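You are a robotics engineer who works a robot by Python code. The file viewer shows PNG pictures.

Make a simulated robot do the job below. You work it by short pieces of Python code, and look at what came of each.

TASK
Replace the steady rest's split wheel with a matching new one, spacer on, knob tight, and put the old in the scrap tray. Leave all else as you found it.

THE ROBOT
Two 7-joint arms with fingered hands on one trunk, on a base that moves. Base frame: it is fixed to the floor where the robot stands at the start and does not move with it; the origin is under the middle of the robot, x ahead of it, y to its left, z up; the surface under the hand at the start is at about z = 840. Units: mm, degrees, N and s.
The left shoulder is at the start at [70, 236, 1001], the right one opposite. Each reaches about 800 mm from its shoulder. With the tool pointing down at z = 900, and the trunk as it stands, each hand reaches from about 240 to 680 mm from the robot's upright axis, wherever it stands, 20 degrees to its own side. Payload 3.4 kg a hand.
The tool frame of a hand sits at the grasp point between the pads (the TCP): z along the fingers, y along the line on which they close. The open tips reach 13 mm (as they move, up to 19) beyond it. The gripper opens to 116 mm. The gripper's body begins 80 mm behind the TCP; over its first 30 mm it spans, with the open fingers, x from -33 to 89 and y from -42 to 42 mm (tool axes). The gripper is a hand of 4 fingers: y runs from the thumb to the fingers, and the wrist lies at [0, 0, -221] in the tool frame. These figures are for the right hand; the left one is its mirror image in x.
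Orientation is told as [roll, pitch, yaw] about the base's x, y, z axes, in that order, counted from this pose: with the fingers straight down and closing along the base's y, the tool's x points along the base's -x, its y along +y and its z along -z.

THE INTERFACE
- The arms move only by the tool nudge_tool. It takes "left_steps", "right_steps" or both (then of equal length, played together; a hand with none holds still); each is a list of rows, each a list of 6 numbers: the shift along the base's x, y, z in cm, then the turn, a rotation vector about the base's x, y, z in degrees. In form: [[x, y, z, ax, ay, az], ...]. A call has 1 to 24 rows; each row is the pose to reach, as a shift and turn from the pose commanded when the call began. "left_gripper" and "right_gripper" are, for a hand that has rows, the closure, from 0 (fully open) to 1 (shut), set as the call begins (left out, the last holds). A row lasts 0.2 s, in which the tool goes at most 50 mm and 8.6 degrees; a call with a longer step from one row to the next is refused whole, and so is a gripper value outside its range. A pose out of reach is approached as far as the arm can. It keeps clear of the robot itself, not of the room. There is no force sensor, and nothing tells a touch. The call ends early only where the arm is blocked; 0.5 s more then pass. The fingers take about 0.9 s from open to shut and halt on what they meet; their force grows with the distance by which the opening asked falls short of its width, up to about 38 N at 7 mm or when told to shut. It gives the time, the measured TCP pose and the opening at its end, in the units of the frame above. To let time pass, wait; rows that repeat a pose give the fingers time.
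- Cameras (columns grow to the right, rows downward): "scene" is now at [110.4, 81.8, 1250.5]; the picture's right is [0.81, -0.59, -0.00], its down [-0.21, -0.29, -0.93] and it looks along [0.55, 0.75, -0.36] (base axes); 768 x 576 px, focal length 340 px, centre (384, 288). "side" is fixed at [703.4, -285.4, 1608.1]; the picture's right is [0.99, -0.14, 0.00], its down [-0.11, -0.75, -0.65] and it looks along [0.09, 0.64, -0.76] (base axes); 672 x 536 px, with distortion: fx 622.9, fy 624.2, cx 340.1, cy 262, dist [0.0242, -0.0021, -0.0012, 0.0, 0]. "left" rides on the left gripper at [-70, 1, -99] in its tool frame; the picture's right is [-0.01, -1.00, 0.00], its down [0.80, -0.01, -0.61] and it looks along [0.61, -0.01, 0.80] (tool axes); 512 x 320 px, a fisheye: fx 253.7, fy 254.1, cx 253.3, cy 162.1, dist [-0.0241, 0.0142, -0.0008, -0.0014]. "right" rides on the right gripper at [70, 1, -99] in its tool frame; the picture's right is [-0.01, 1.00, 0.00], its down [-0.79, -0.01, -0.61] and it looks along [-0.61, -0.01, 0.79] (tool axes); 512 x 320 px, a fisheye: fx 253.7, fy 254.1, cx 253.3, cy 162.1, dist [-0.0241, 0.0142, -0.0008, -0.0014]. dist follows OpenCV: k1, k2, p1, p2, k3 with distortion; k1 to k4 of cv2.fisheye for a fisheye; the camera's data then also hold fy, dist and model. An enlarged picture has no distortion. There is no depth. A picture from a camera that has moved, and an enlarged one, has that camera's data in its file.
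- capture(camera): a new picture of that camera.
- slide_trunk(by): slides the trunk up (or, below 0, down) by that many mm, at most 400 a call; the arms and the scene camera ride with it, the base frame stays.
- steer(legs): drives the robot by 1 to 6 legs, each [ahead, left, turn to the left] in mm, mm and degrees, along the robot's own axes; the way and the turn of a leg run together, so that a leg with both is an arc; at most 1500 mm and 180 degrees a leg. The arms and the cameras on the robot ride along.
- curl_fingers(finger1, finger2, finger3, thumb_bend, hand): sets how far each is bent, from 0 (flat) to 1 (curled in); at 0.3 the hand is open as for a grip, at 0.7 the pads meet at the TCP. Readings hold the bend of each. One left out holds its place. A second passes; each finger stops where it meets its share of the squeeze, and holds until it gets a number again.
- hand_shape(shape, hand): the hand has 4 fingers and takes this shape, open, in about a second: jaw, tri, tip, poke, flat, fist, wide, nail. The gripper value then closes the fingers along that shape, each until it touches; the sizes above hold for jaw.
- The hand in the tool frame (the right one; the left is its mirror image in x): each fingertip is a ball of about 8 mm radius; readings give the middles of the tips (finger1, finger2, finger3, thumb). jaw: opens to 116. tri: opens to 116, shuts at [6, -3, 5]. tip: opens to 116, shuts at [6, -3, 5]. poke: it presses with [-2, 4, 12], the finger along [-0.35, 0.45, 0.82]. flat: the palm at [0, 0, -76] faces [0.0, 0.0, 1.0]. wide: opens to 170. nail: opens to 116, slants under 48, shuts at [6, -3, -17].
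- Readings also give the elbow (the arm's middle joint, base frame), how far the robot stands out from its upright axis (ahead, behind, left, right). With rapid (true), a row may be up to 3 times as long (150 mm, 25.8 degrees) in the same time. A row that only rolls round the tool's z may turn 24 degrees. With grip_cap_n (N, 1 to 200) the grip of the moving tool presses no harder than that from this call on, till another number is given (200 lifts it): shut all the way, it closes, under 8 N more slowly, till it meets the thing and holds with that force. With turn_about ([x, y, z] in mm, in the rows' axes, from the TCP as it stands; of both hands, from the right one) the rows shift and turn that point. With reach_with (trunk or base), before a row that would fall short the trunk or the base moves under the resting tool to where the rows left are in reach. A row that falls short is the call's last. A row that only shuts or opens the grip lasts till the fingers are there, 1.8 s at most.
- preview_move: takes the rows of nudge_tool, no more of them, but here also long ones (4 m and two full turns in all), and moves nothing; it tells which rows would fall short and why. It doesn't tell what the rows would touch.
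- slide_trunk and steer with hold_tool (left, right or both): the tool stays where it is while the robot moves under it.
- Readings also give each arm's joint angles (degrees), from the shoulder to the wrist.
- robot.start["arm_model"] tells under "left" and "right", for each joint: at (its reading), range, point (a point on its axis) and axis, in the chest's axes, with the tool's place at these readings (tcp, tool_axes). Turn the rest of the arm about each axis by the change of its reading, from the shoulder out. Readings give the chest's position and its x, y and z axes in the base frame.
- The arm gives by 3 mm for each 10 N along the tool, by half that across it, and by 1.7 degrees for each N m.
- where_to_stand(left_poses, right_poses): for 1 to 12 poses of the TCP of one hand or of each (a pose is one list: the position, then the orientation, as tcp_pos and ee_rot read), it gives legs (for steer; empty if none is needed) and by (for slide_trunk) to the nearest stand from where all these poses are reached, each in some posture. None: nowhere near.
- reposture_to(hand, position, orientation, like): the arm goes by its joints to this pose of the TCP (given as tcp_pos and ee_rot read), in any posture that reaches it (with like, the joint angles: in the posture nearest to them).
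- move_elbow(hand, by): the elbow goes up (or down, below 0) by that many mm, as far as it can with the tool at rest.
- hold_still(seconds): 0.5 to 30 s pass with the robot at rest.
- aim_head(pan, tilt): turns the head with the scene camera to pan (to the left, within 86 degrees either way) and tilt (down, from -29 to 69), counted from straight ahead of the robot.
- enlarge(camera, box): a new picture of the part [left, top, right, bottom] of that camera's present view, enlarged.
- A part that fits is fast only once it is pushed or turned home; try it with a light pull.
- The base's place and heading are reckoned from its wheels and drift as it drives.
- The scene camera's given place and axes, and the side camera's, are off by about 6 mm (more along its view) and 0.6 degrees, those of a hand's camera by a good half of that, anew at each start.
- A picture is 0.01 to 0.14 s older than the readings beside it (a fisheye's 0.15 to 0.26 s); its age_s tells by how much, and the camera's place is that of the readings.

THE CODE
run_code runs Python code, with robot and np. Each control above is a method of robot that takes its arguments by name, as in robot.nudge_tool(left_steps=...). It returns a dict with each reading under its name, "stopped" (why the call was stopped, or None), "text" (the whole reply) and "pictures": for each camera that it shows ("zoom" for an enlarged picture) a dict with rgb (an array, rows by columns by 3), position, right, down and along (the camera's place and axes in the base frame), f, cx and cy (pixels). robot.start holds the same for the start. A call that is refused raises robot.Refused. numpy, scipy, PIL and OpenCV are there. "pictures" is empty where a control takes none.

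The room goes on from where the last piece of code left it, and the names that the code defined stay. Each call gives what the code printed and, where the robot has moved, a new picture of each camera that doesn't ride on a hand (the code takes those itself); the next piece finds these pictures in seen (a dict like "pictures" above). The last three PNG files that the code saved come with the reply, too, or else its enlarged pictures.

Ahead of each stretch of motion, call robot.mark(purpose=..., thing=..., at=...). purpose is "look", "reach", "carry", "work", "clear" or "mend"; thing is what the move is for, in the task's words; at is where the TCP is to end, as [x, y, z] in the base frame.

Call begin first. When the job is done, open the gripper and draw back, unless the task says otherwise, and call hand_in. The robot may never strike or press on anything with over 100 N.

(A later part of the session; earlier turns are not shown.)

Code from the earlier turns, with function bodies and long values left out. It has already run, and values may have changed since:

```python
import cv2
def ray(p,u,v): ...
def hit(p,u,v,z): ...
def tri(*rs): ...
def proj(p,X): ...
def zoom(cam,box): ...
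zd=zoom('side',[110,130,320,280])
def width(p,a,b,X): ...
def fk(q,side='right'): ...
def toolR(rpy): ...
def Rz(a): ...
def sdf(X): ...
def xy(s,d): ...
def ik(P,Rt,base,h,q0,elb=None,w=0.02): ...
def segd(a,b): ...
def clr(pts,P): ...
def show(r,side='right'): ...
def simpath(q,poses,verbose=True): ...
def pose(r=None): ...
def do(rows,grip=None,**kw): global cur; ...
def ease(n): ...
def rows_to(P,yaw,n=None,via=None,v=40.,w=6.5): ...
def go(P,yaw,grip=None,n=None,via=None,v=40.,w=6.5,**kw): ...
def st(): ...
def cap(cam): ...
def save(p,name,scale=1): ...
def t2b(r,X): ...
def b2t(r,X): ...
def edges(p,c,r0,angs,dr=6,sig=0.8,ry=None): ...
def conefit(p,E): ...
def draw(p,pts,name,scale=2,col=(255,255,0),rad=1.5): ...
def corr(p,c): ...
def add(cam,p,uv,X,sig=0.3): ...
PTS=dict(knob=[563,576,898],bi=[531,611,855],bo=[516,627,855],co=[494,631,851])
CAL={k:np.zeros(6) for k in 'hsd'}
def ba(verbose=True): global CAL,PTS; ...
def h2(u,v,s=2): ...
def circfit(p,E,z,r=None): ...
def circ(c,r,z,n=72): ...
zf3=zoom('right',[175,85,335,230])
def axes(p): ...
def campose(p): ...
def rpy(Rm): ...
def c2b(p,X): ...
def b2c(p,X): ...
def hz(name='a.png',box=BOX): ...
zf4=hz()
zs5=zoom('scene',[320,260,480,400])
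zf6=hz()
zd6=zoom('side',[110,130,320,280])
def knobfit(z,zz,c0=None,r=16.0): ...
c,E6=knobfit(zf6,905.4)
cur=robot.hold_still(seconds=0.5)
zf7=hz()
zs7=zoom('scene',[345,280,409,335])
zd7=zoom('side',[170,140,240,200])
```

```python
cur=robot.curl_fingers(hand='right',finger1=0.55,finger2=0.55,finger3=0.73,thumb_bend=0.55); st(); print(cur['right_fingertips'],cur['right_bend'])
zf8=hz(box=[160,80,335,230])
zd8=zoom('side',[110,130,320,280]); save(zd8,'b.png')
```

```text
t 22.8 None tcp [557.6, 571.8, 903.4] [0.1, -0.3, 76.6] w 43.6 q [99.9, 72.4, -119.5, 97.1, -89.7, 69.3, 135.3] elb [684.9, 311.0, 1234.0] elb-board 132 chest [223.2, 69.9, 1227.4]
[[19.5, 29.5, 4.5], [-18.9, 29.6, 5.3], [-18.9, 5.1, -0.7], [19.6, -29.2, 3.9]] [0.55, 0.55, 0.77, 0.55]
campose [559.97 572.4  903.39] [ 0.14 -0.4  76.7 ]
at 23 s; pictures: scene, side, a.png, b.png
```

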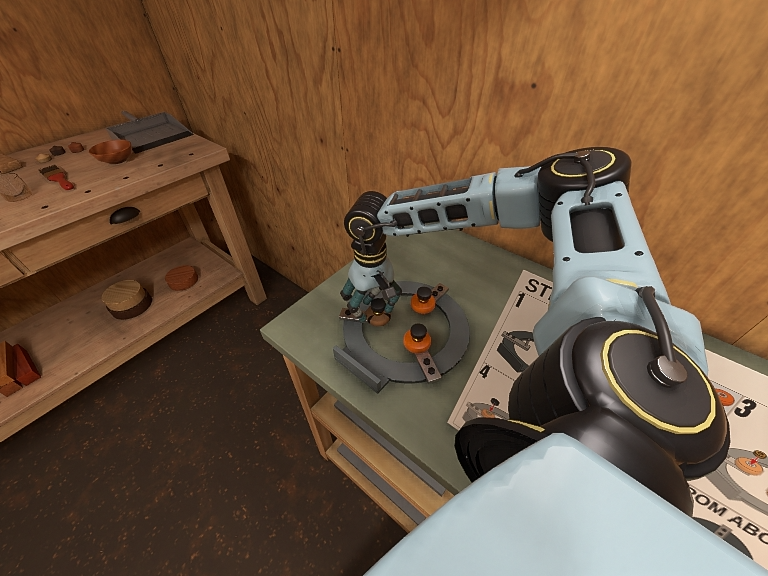

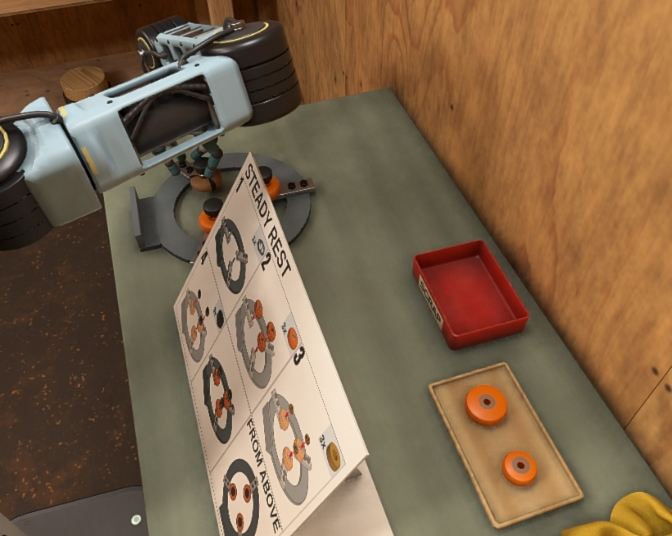

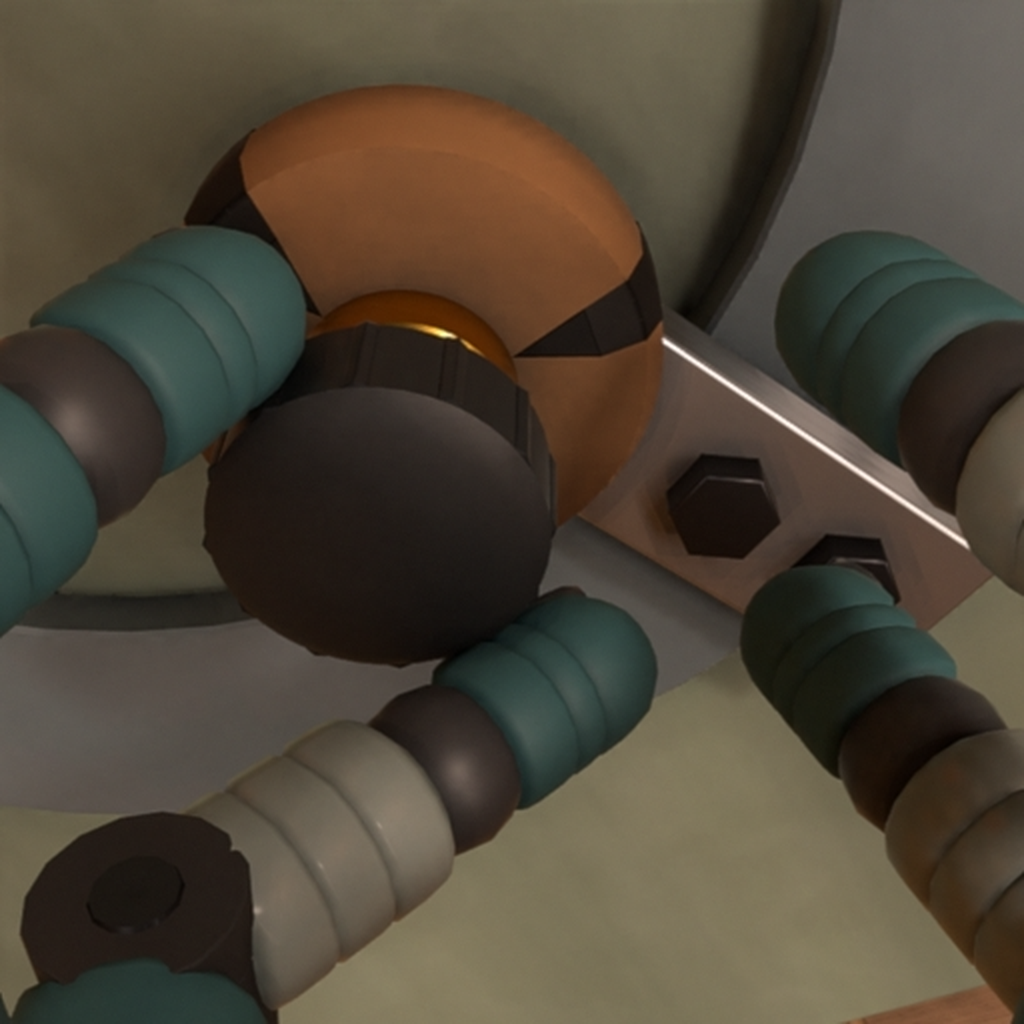

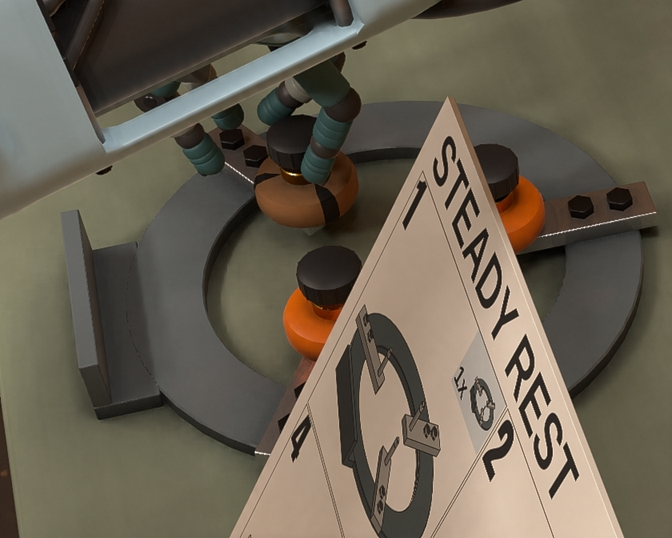

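```python
pc=corr(zf8,CAL['h'])
E8=edges(zf8,h2(379,526),86,np.r_[np.arange(-5,30,5),np.arange(75,200,5),np.arange(245,320,4)],dr=4,ry=69)
c=circfit(pc,E8,905.4); print(c,b2c(zf8,[c[0],c[1],905.4])); K8=c[:2]
print('bolt',hit(pc,*h2(725,514),862.8),'was',PTS['bi'])
def ribs(z,pts,zz=905.4,r=16.4):
    pc=corr(z,CAL['h']); X=np.array([hit(pc,*h2(*p),zz)[:2] for p in pts]); return X
def angs(z,pts,c): X=ribs(z,pts)-c; return np.degrees(np.arctan2(X[:,1],X[:,0])).round(1), np.linalg.norm(X,axis=1)
print(angs(zf3,[(508,363),(600,386),(686,535),(650,605),(580,652),(393,643),(325,590),(303,515)],np.array([556.29,572.13])))
print(angs(zf8,[(367,386),(447,400),(403,667),(316,654),(204,541)],K8))
pc6=corr(zf7,CAL['h']); E7=edges(zf7,h2(345,492),94,np.r_[np.arange(-5,170,5),np.arange(290,310,4)],dr=5,ry=74); c7=circfit(pc6,E7,905.4,16); print(c7)
print(angs(zf7,[(527,550),(477,610),(397,642),(205,596)],c7[:2]))
```

```text
[573.63 568.92  16.14] [[  0.23 -14.08  -2.05]]
bolt [542.53 606.19 862.8 ] was [524.59 608.98 862.77]
(array([-137.3, -164.5,  132.8,  103.5,   74.4,   11.1,  -18.9,  -48.3]), array([16.2 , 16.32, 16.38, 16.34, 16.34, 16.17, 16.57, 16.38]))
(array([-104.8, -129.4,   80.2,   49.4,  -12.3]), array([16.19, 16.36, 16.5 , 16.4 , 16.32]))
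[568.8  570.39  16.  ]
(array([147.2, 118.1,  88.7,  24. ]), array([16.33, 16.41, 16.43, 17.08]))
at 23 s; pictures: none, as the robot has not moved
```

```python
robot.mark(purpose='mend',thing='knob of the split wheel',at=[571,569.5,905])
do([[0.1,0,0.7,0,0,0],[0.3,0,1.4,0,0,0]]); st()
do([[0.3,-0.08,0.2,0,0,-7.5],[0.6,-0.16,0.2,0,0,-15],[0.9,-0.22,0,0,0,-22.5],[1.1,-0.28,-0.2,0,0,-30]],grip=1-36/116); st(); print(cur['right_fingertips'])
zf9=hz()
c,E9=knobfit(zf9,905.5,c0=(571,569.5)); print(c,b2c(zf9,[c[0],c[1],905.5])); draw(zf9,[E9],'a.png')
```

```text
t 23.7 None tcp [560.8, 573.5, 917.9] [0.2, -0.4, 76.6] w 44.5 q [101.2, 73.5, -118.5, 97.6, -89.3, 71.5, 134.6] elb [684.8, 308.5, 1234.2] elb-board 132 chest [223.1, 69.8, 1227.4]
t 24.9 None tcp [571.2, 570.4, 916.6] [0.0, -0.3, 46.6] w 36.4 q [99.8, 74.9, -117.0, 97.3, -90.0, 72.0, 163.2] elb [689.1, 301.0, 1226.4] elb-board 124 chest [223.2, 69.9, 1227.5]
[[19.2, 25.6, 5.0], [-18.7, 25.7, 4.7], [-19.6, -25.9, 4.9], [18.5, -26.2, 4.0]]
campose [571.88 570.55 915.22] [ 0.14 -0.26 46.7 ]
[571.96 569.23  16.16] [[ 0.95 -0.99  9.72]]
at 25 s; pictures: scene, side, a.png
```

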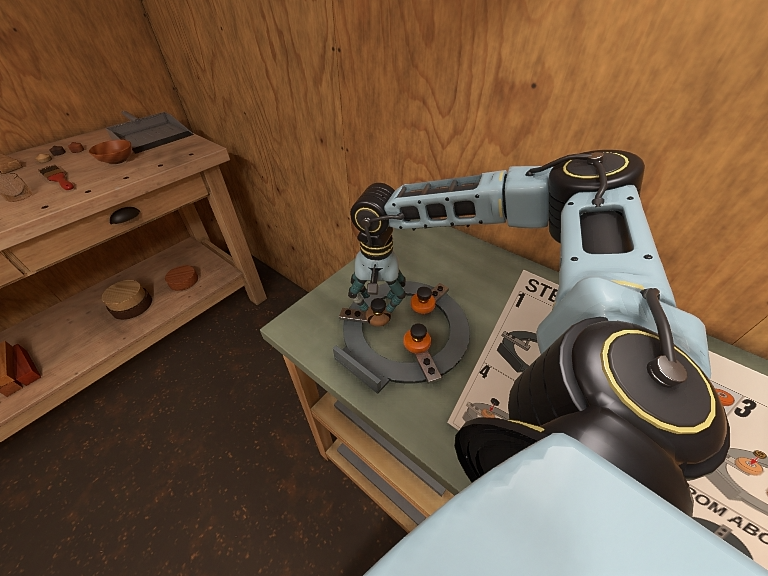

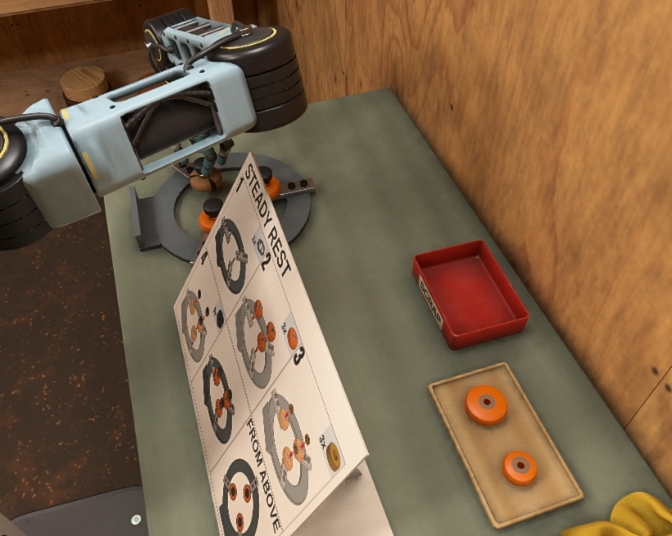

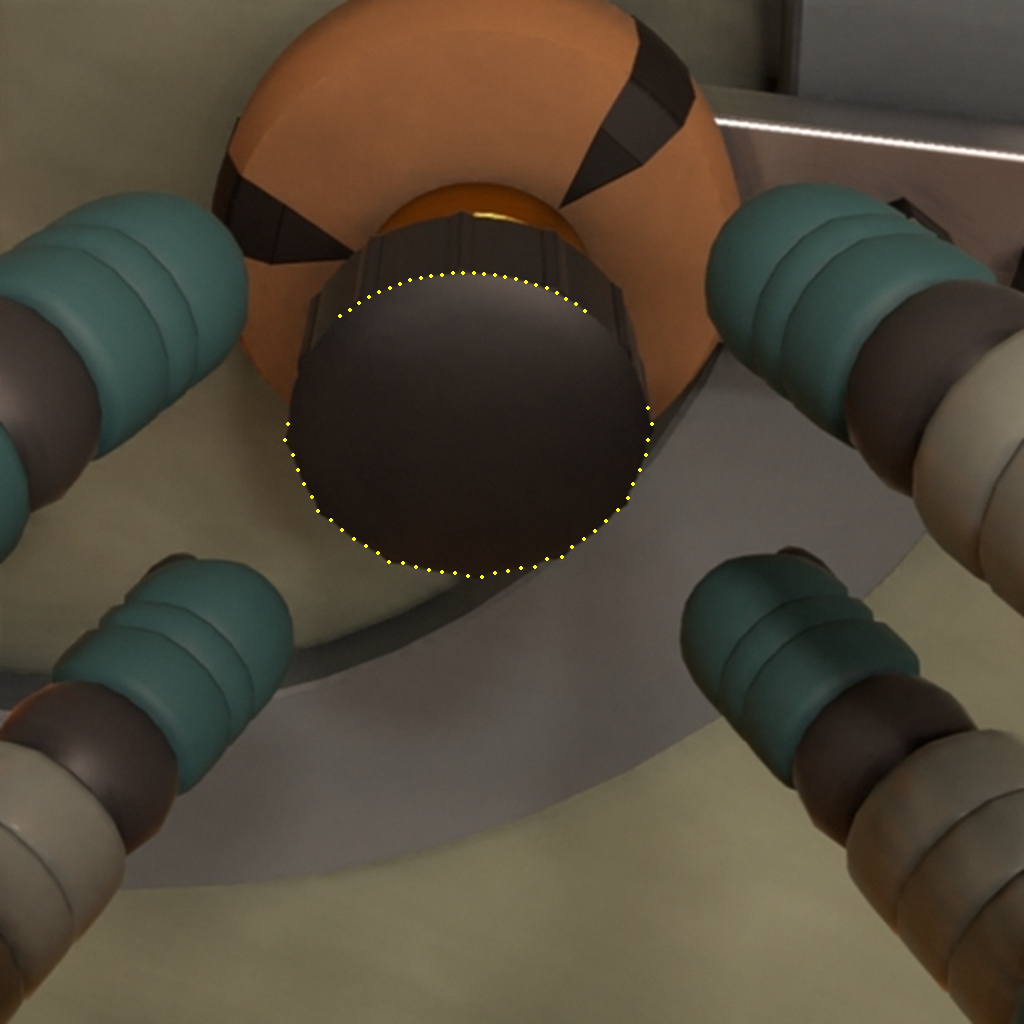

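```python
def knob3d(z,E,r=16.0,z0=906):
    pc=corr(z,CAL['h']); c=circfit(pc,E,z0); zz=pc['position'][2]-(pc['position'][2]-z0)*r/c[2]; c=circfit(pc,E,zz)
    X=np.array([c[0],c[1],zz]); return X,b2c(z,X)[0]
E4=edges(zf4,h2(480,507),95,np.r_[np.arange(-5,15,5),np.arange(65,115,5),np.arange(165,190,5),np.arange(235,305,4)],dr=4,ry=76.5)
print('first grip',knob3d(zf4,E4)); print('now',knob3d(zf9,E9))
robot.mark(purpose='work',thing='knob of the split wheel',at=[571.7,569,905.5])
do([[0,-0.07,-0.5,0,0,0],[0,-0.14,-1.0,0,0,0]]); st()
do([[0,0,0,0,0,0]],grip=1-9.5/116); st(); print(cur['right_fingertips'])
zf10=hz()
```

```text
first grip (array([556.29, 571.72, 906.61]), array([ 0.78,  0.06, -2.67]))
now (array([571.42, 568.69, 906.65]), array([ 1.71, -0.96,  8.56]))
t 25.8 None tcp [571.8, 569.4, 905.3] [0.0, -0.2, 46.7] w 36.4 q [98.5, 74.7, -117.4, 97.0, -90.4, 70.5, 163.2] elb [689.4, 304.2, 1227.9] elb-board 126 chest [223.2, 69.9, 1227.5]
t 27.2 None tcp [570.5, 568.5, 905.1] [0.3, -0.4, 46.7] w 9.1 q [98.5, 74.7, -117.4, 97.1, -90.5, 70.2, 163.3] elb [689.4, 304.2, 1227.9] elb-board 126 chest [222.5, 70.9, 1225.9]
[[19.5, 10.9, 3.8], [-19.7, 6.4, 1.4], [-19.0, -7.3, 2.1], [21.7, -3.9, -0.5]]
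campose [570.62 569.21 904.87] [ 0.13 -0.22 46.72]
at 27 s; pictures: scene, side, a.png
```

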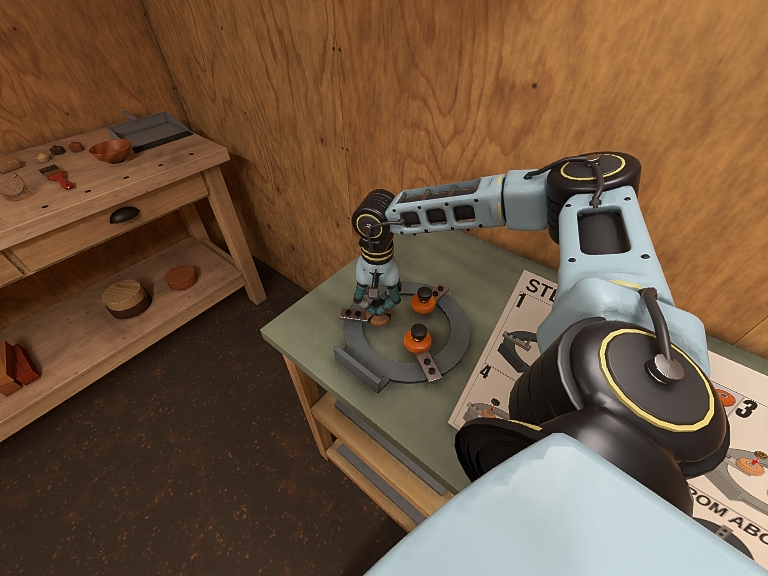

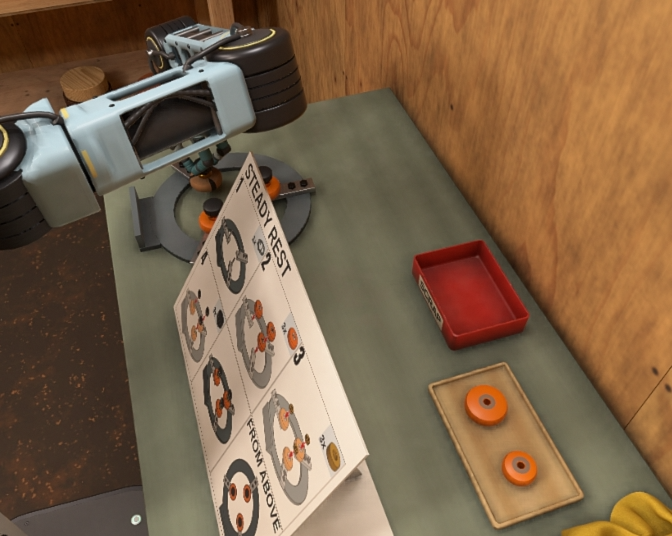

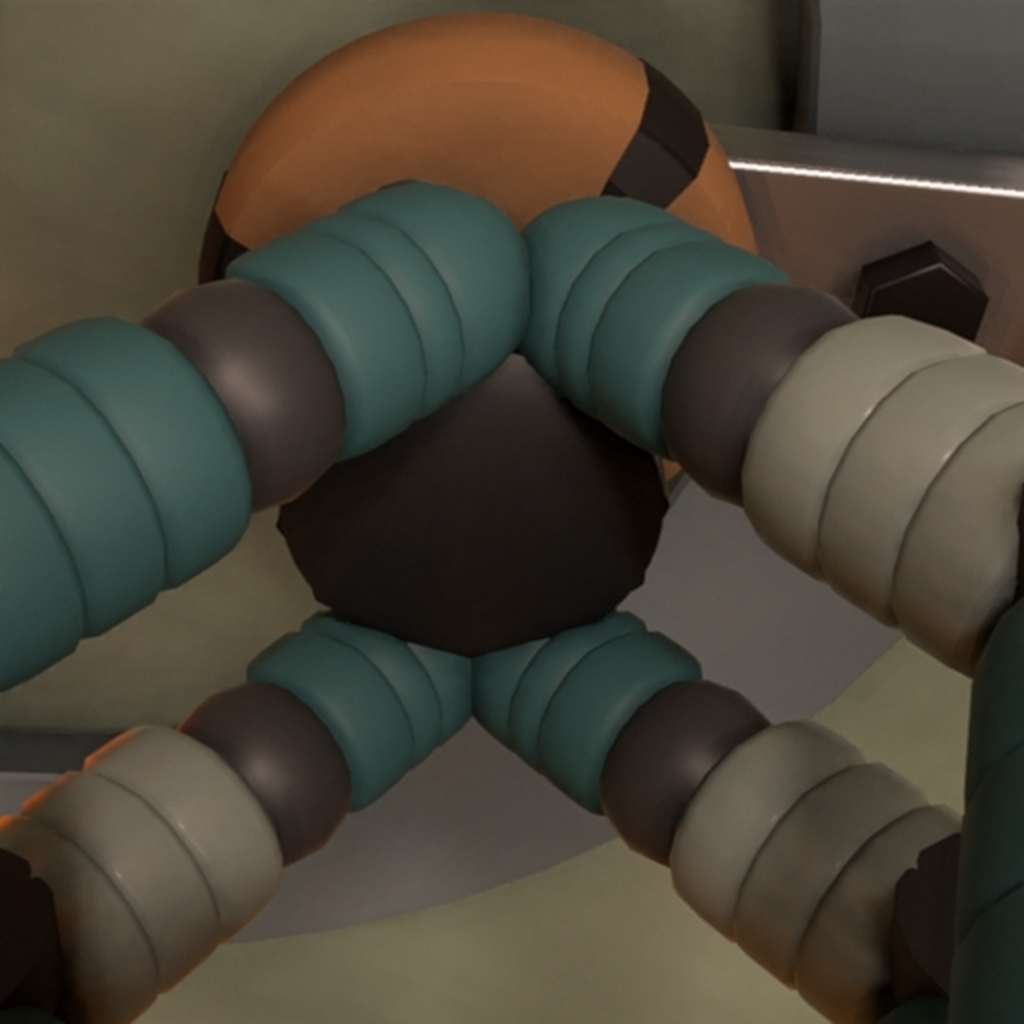

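```python
def restpos():
    z=zoom('side',[110,130,320,280]); g=cv2.cvtColor(z['rgb'],cv2.COLOR_RGB2GRAY).astype(np.float32); g0=cv2.cvtColor(zd['rgb'],cv2.COLOR_RGB2GRAY).astype(np.float32)
    out=[]
    for (x0,y0,x1,y1),zz in (((535,168,640,225),855),((55,345,150,425),845)):
        T=g0[y0:y1,x0:x1]; m=cv2.matchTemplate(g,T,cv2.TM_CCOEFF_NORMED); _,mx,_,(u,v)=cv2.minMaxLoc(m)
        cx,cy=(x1-x0)/2,(y1-y0)/2
        out.append((hit(z,u+cx,v+cy,zz)-hit(z,x0+cx,y0+cy,zz))[:2])
    return np.array(out)
rp0=restpos(); print(rp0)
def spin(total,dz=0,step=20,grip=None,**kw):
    n=int(np.ceil(abs(total)/step*1.15))+1
    t=np.arange(1,n+1)/n; t=0.75*t+0.25*(1-np.cos(np.pi*t))/2
    return do([[0,0,dz/10*x,0,0,total*x] for x in t],grip,**kw)
spin(90,0.4); st(); print(cur['right_fingertips'])
rp=restpos(); print(rp)
zf11=hz()
```

```text
[[ 12.97 -10.11]
 [  9.14   0.13]]
t 29.2 None tcp [569.5, 567.5, 907.4] [0.2, -0.5, 136.5] w 5.0 q [99.8, 74.6, -118.9, 96.7, -89.1, 69.9, 72.7] elb [691.8, 302.3, 1231.6] elb-board 130 chest [221.8, 68.9, 1227.7]
[[18.7, 12.3, 5.2], [-18.5, 10.1, 4.4], [-18.6, -9.7, 4.6], [20.4, -7.0, 2.8]]
[[ 12.97 -10.11]
 [  9.14   0.13]]
campose [569.95 566.88 907.23] [  0.34  -0.43 136.65]
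at 29 s; pictures: scene, side, a.png
```

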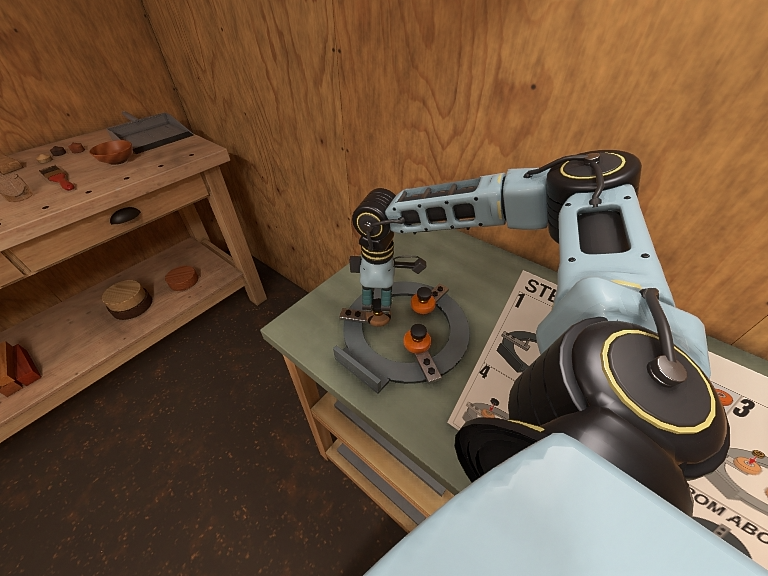

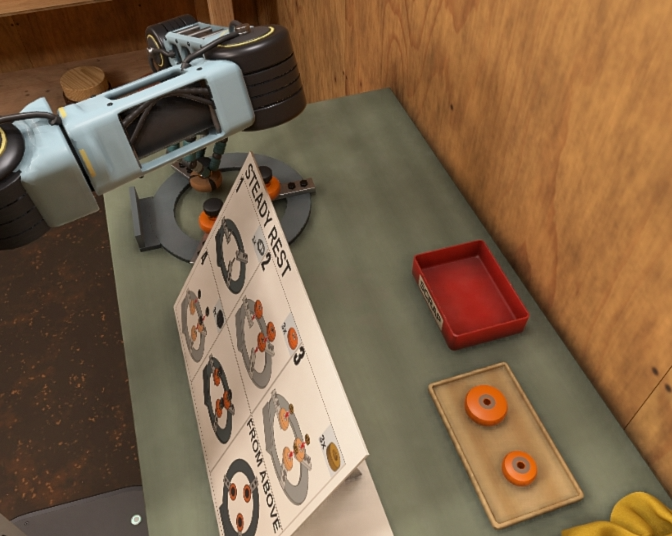

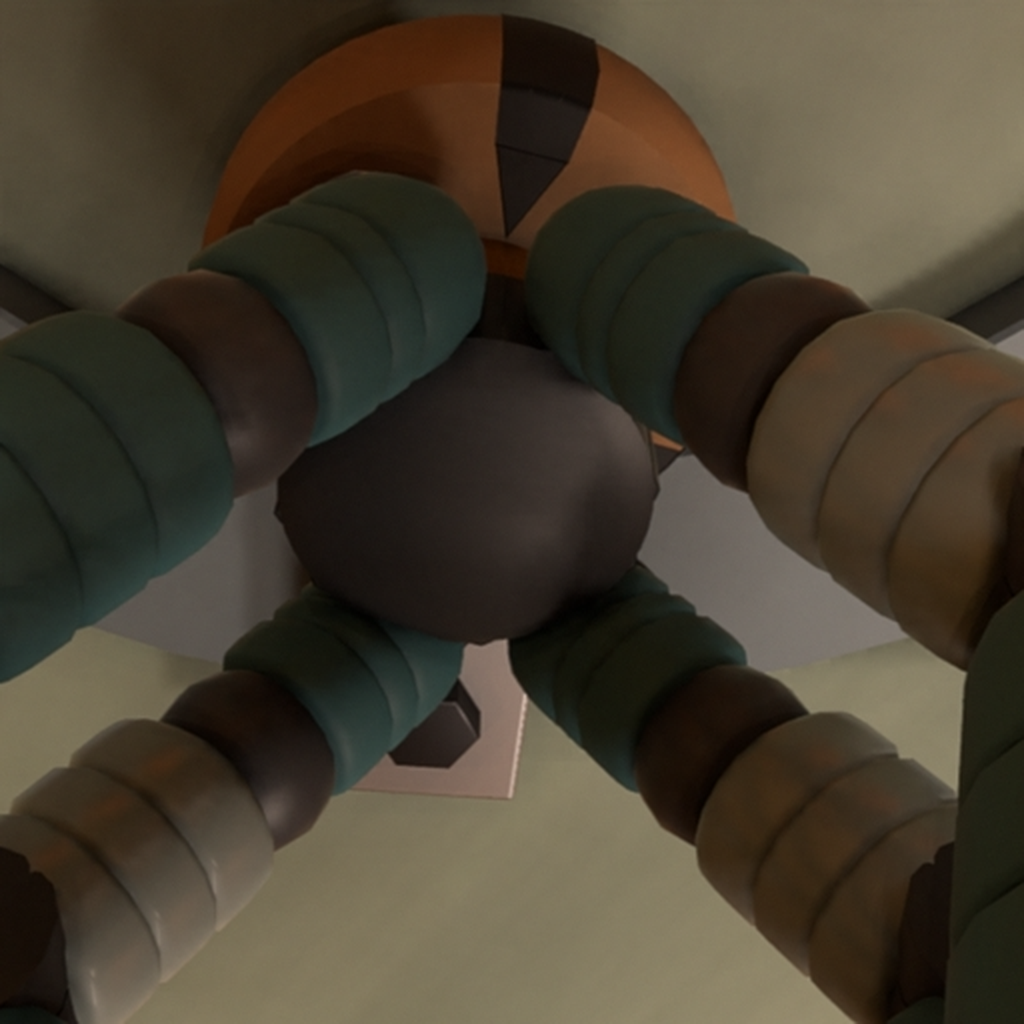

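```python
spin(232,1.0); st(); print(cur['right_fingertips'])
print(restpos())
zf12=hz()
zs12=zoom('scene',[345,280,409,335]); save(zs12,'b.png')
zd12=zoom('side',[170,140,240,200]); save(zd12,'c.png')
```

```text
t 32.8 None tcp [570.5, 569.4, 908.6] [0.3, -0.6, 9.0] w 4.9 q [100.6, 74.4, -119.2, 97.2, -90.2, 70.6, -158.7] elb [686.4, 303.3, 1228.5] elb-board 127 chest [223.1, 70.4, 1225.7]
[[18.7, 12.3, 5.2], [-18.7, 10.8, 4.8], [-18.3, -10.4, 5.1], [20.4, -7.0, 2.8]]
[[ 12.97 -10.11]
 [  9.14   0.13]]
campose [570.73 570.15 907.15] [ 0.23 -0.44  8.95]
at 33 s; pictures: scene, side, a.png, b.png, c.png
```

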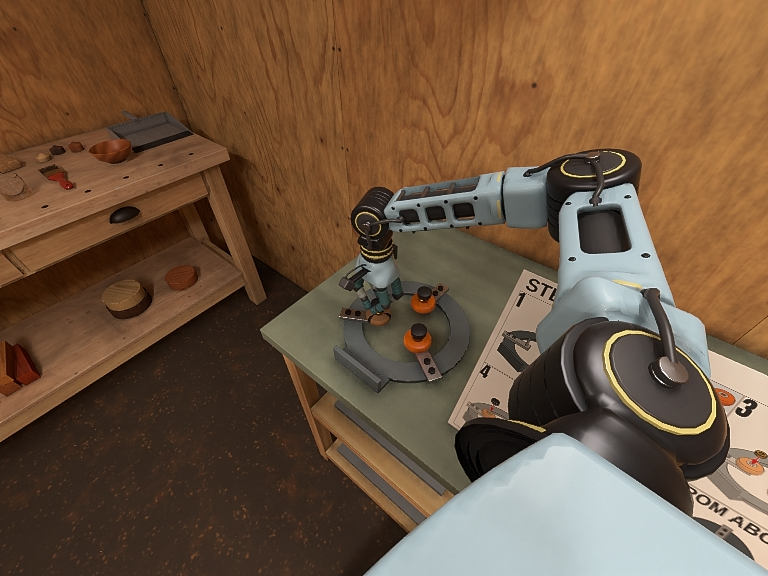

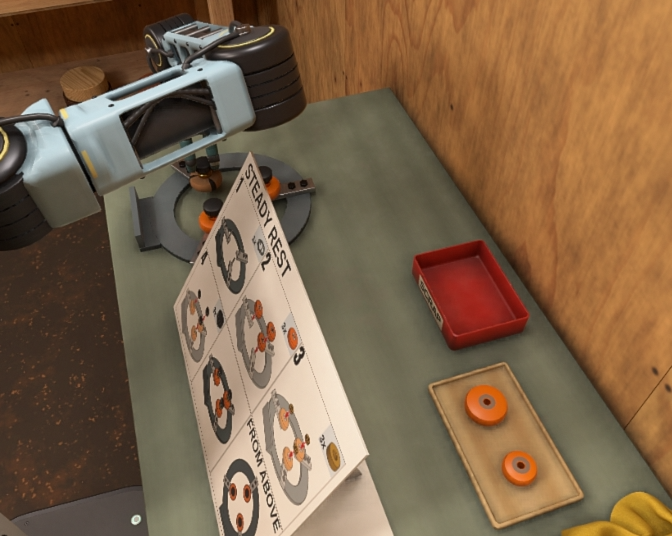

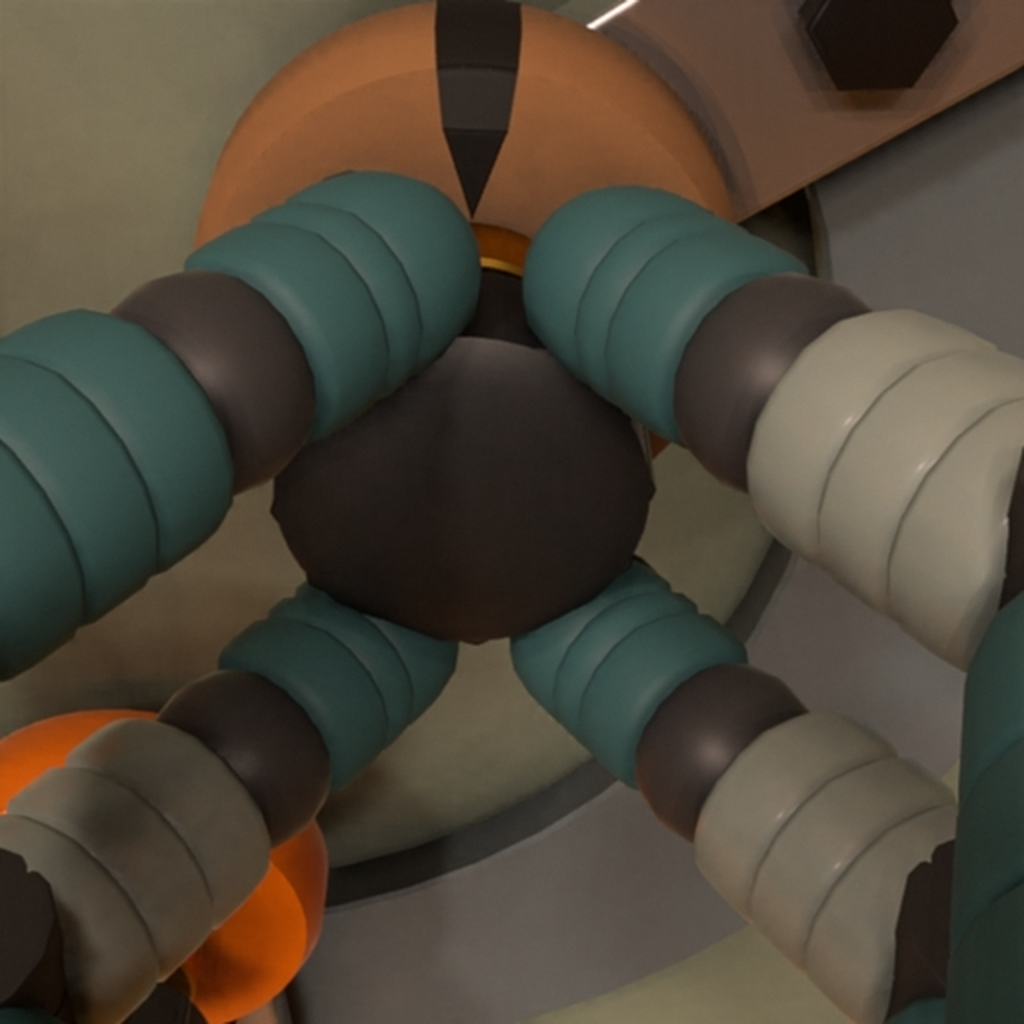

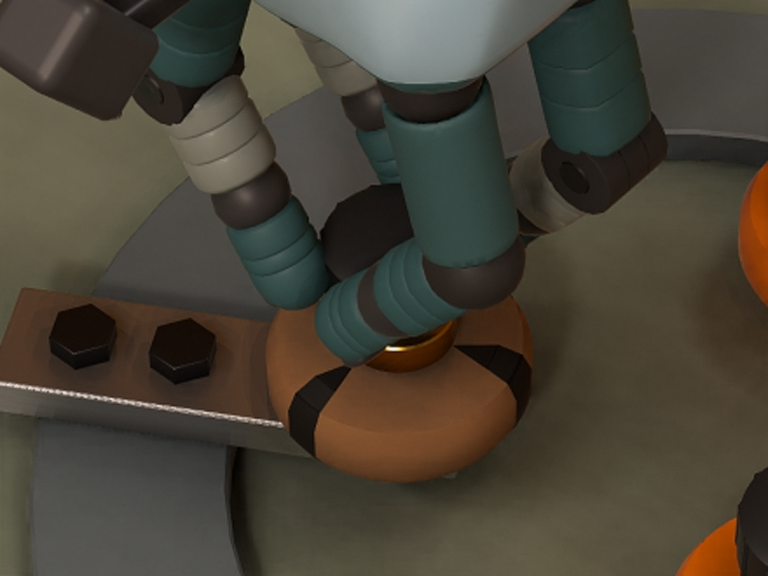

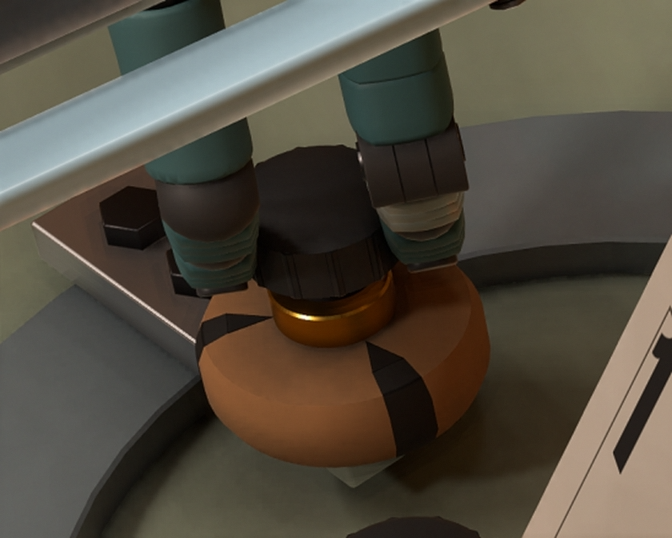

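```python
do([[0,0,0.15,0,0,0],[0,0,0.3,0,0,0]]); st(); print(cur['right_fingertips'])
zf13=hz()
zd13=zoom('side',[170,140,240,200]); save(zd13,'c.png')
```

```text
t 33.3 None tcp [570.6, 569.1, 908.9] [0.2, -0.6, 9.1] w 4.8 q [100.7, 74.7, -119.1, 97.6, -90.3, 70.8, -158.5] elb [688.9, 302.5, 1229.9] elb-board 128 chest [223.4, 71.1, 1226.1]
[[18.7, 12.3, 5.2], [-18.7, 10.8, 4.8], [-18.3, -10.4, 5.1], [20.4, -7.0, 2.8]]
campose [570.7  569.93 907.52] [ 0.2  -0.42  8.98]
at 33 s; pictures: scene, side, a.png, c.png
```

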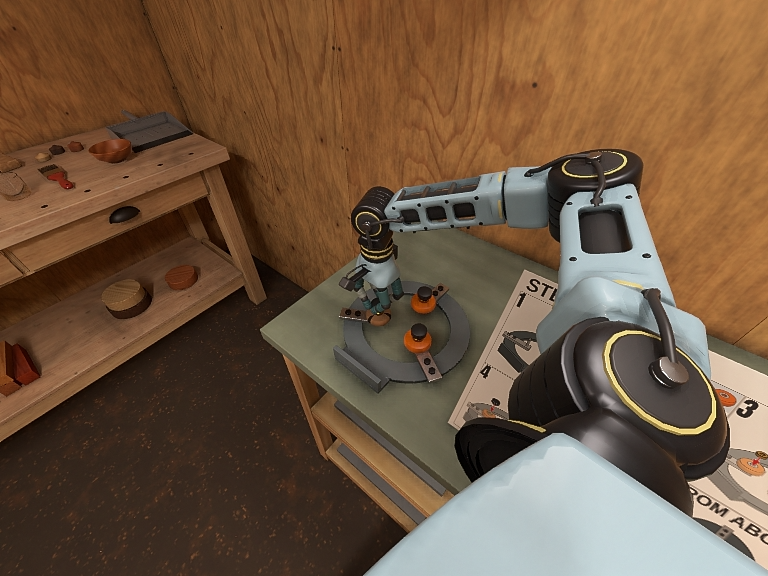

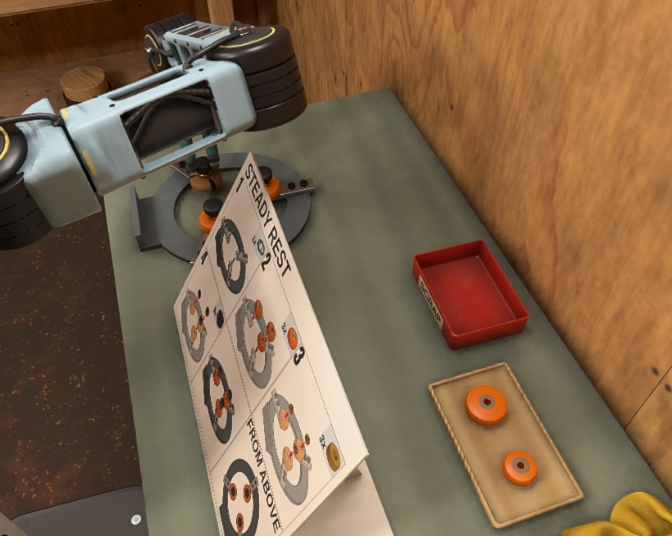

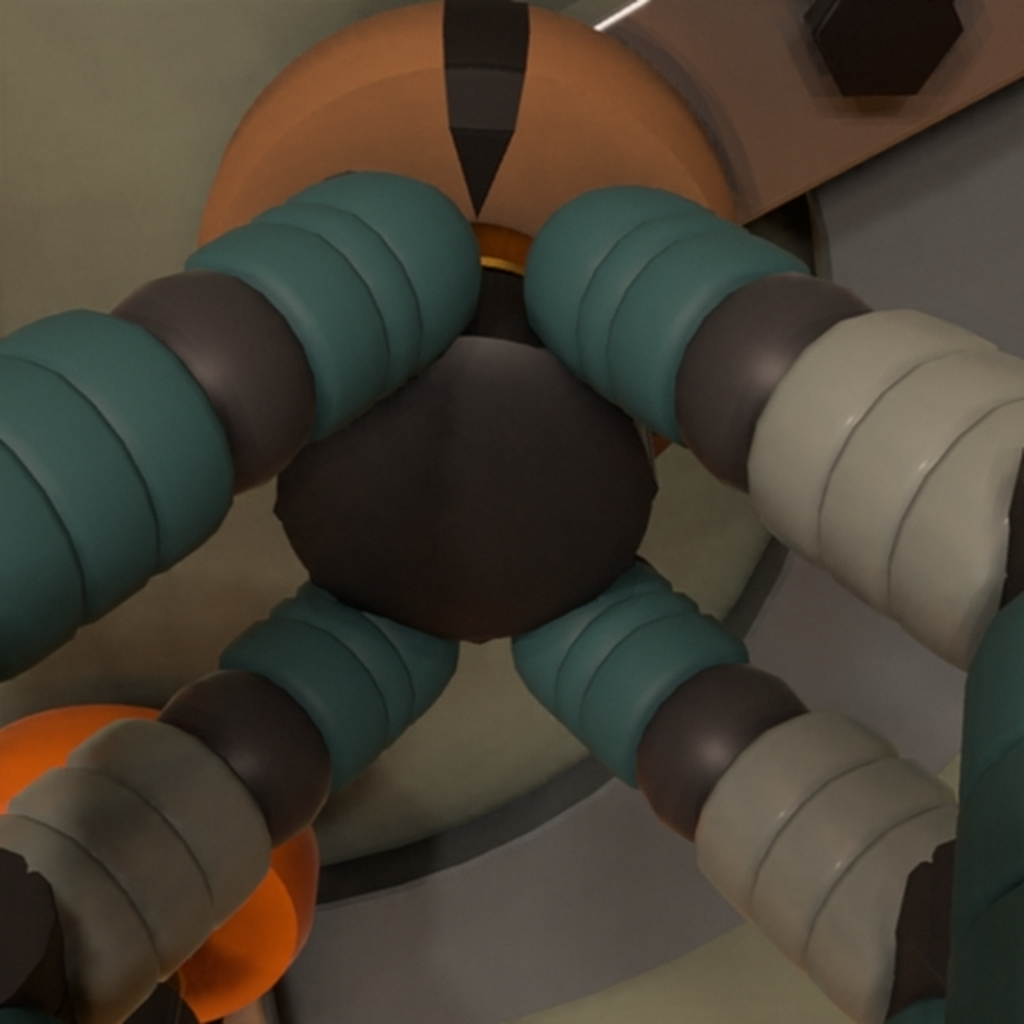

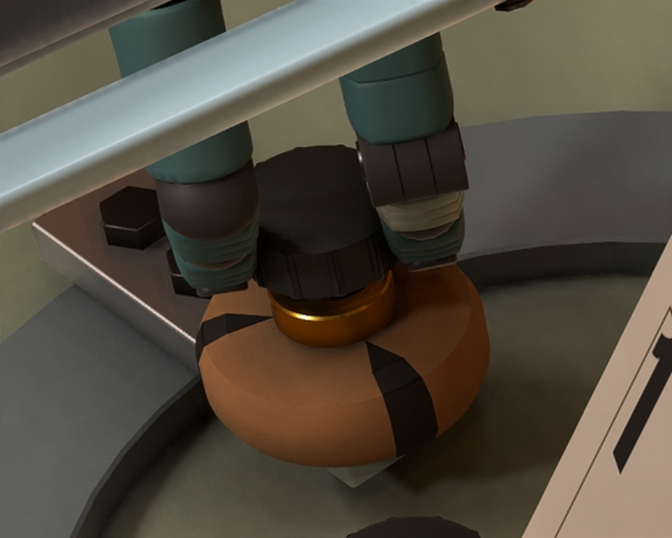

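```python
do([[0,0,-0.2,0,0,0]])
cur=robot.curl_fingers(hand='right',finger2=0.59,thumb_bend=0.59); print(cur['right_fingertips'])
cur=robot.curl_fingers(hand='right',finger1=0.59,finger3=0.59); st(); print(cur['right_fingertips'])
print(restpos())
zf14=hz()
c,E14=knobfit(zf14,908.4,c0=(571,569)); print(c,knob3d(zf14,E14)); draw(zf14,[E14],'a.png')
```

```text
[[19.3, 12.8, 5.3], [-18.5, 23.7, 4.2], [-18.9, -9.9, 4.1], [20.5, -23.3, 2.0]]
t 35.8 None tcp [573.0, 569.0, 908.0] [0.2, -0.6, 8.7] w 33.4 q [100.6, 74.6, -119.2, 97.4, -90.3, 70.7, -158.5] elb [688.9, 302.5, 1229.9] elb-board 128 chest [224.0, 70.4, 1225.9]
[[19.2, 24.7, 4.2], [-18.5, 23.7, 4.2], [-19.1, -24.4, 3.6], [17.7, -24.4, 4.1]]
[[ 12.97 -10.11]
 [  9.14   0.13]]
campose [572.41 568.13 908.39] [ 0.26 -0.48  8.8 ]
[571.17 568.14  16.04] (array([571.  , 568.12, 908.63]), array([ 1.4 ,  0.21, -0.25]))
at 36 s; pictures: scene, side, a.png
```

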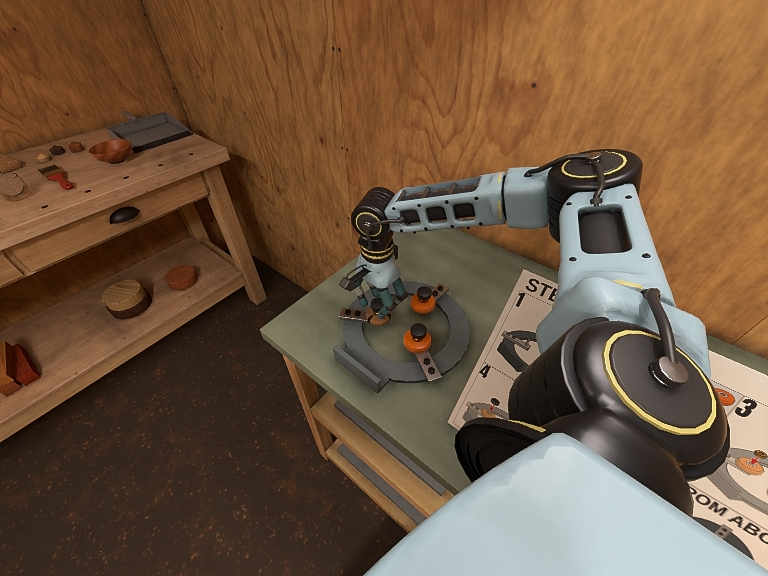

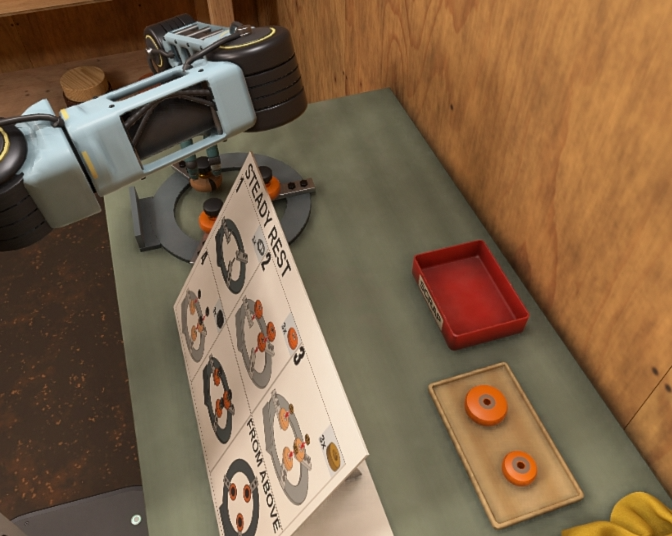

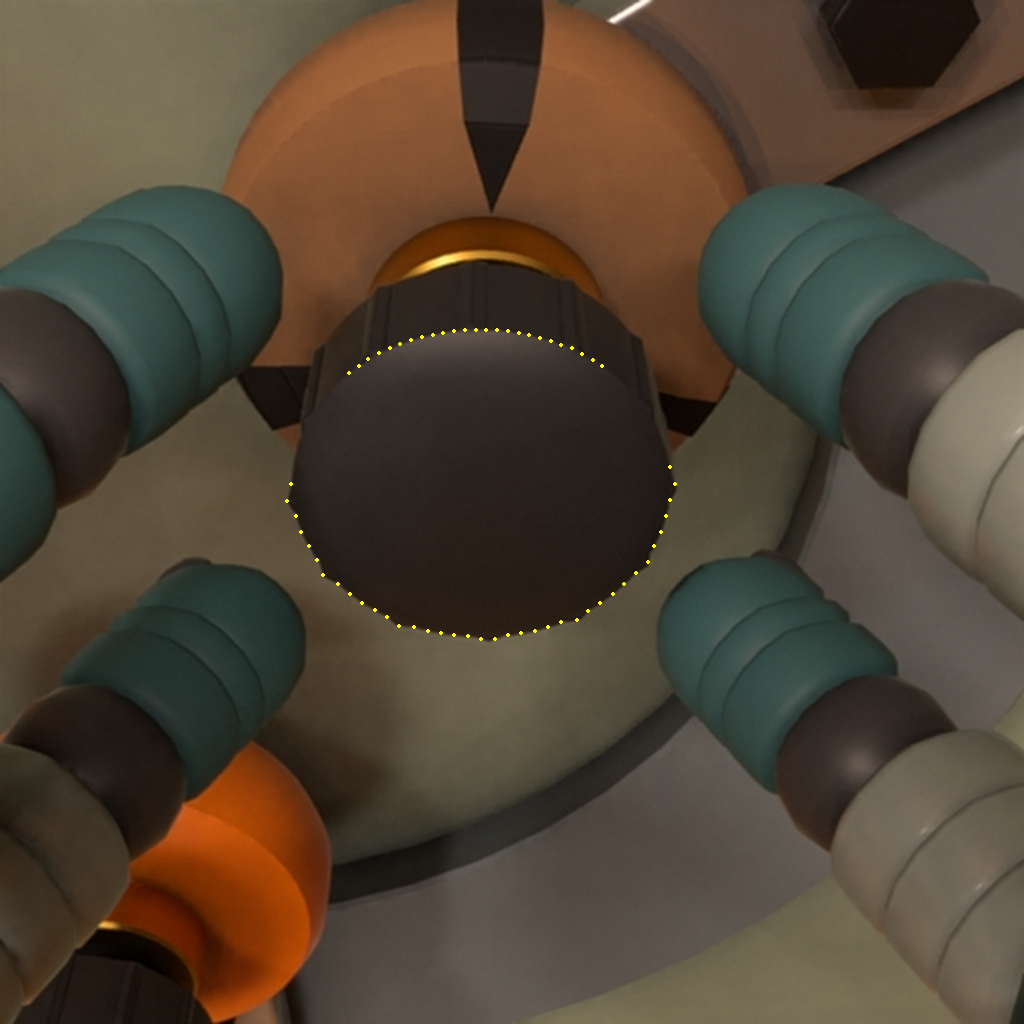

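```python
spin(-322,0,step=23); st()
zf15=hz(None)
c,E15=knobfit(zf15,908.4,c0=(571,568.5)); X,Xt=knob3d(zf15,E15); print(c,X,Xt)
P,Rm=campose(zf15); d=Rm@(Xt-np.array([0.8,0,-1.0])); print('corr',d)
d=np.clip(d,-2.5,2.5)
do([list(d/10)+[0,0,0]]*3,grip=1.0,grip_cap_n=6); st(); print(cur['right_fingertips'])
zf16=hz()
```

```text
t 40.0 None tcp [570.5, 569.1, 907.5] [0.0, -0.5, 46.8] w 32.6 q [98.6, 74.6, -117.3, 97.1, -90.5, 70.7, 163.2] elb [688.9, 303.9, 1230.1] elb-board 128 chest [223.2, 69.8, 1228.2]
campose [571.5  569.21 906.16] [ 0.11 -0.3  47.  ]
[570.65 568.16  15.86] [571.1  568.62 907.53] [ 0.69 -0.11 -1.37]
corr [ 0.16 -0.    0.37]
t 42.2 None tcp [572.2, 569.3, 908.9] [0.0, -0.4, 47.1] w 9.4 q [98.5, 74.5, -117.3, 96.8, -90.4, 70.6, 162.9] elb [685.6, 302.6, 1230.0] elb-board 128 chest [223.7, 70.2, 1228.2]
[[19.2, 13.8, 4.2], [-18.6, 7.0, 4.0], [-18.5, -7.3, 3.6], [18.9, -14.1, 4.0]]
campose [573.32 570.45 906.55] [ 0.04 -0.28 47.16]
at 42 s; pictures: scene, side, a.png
```

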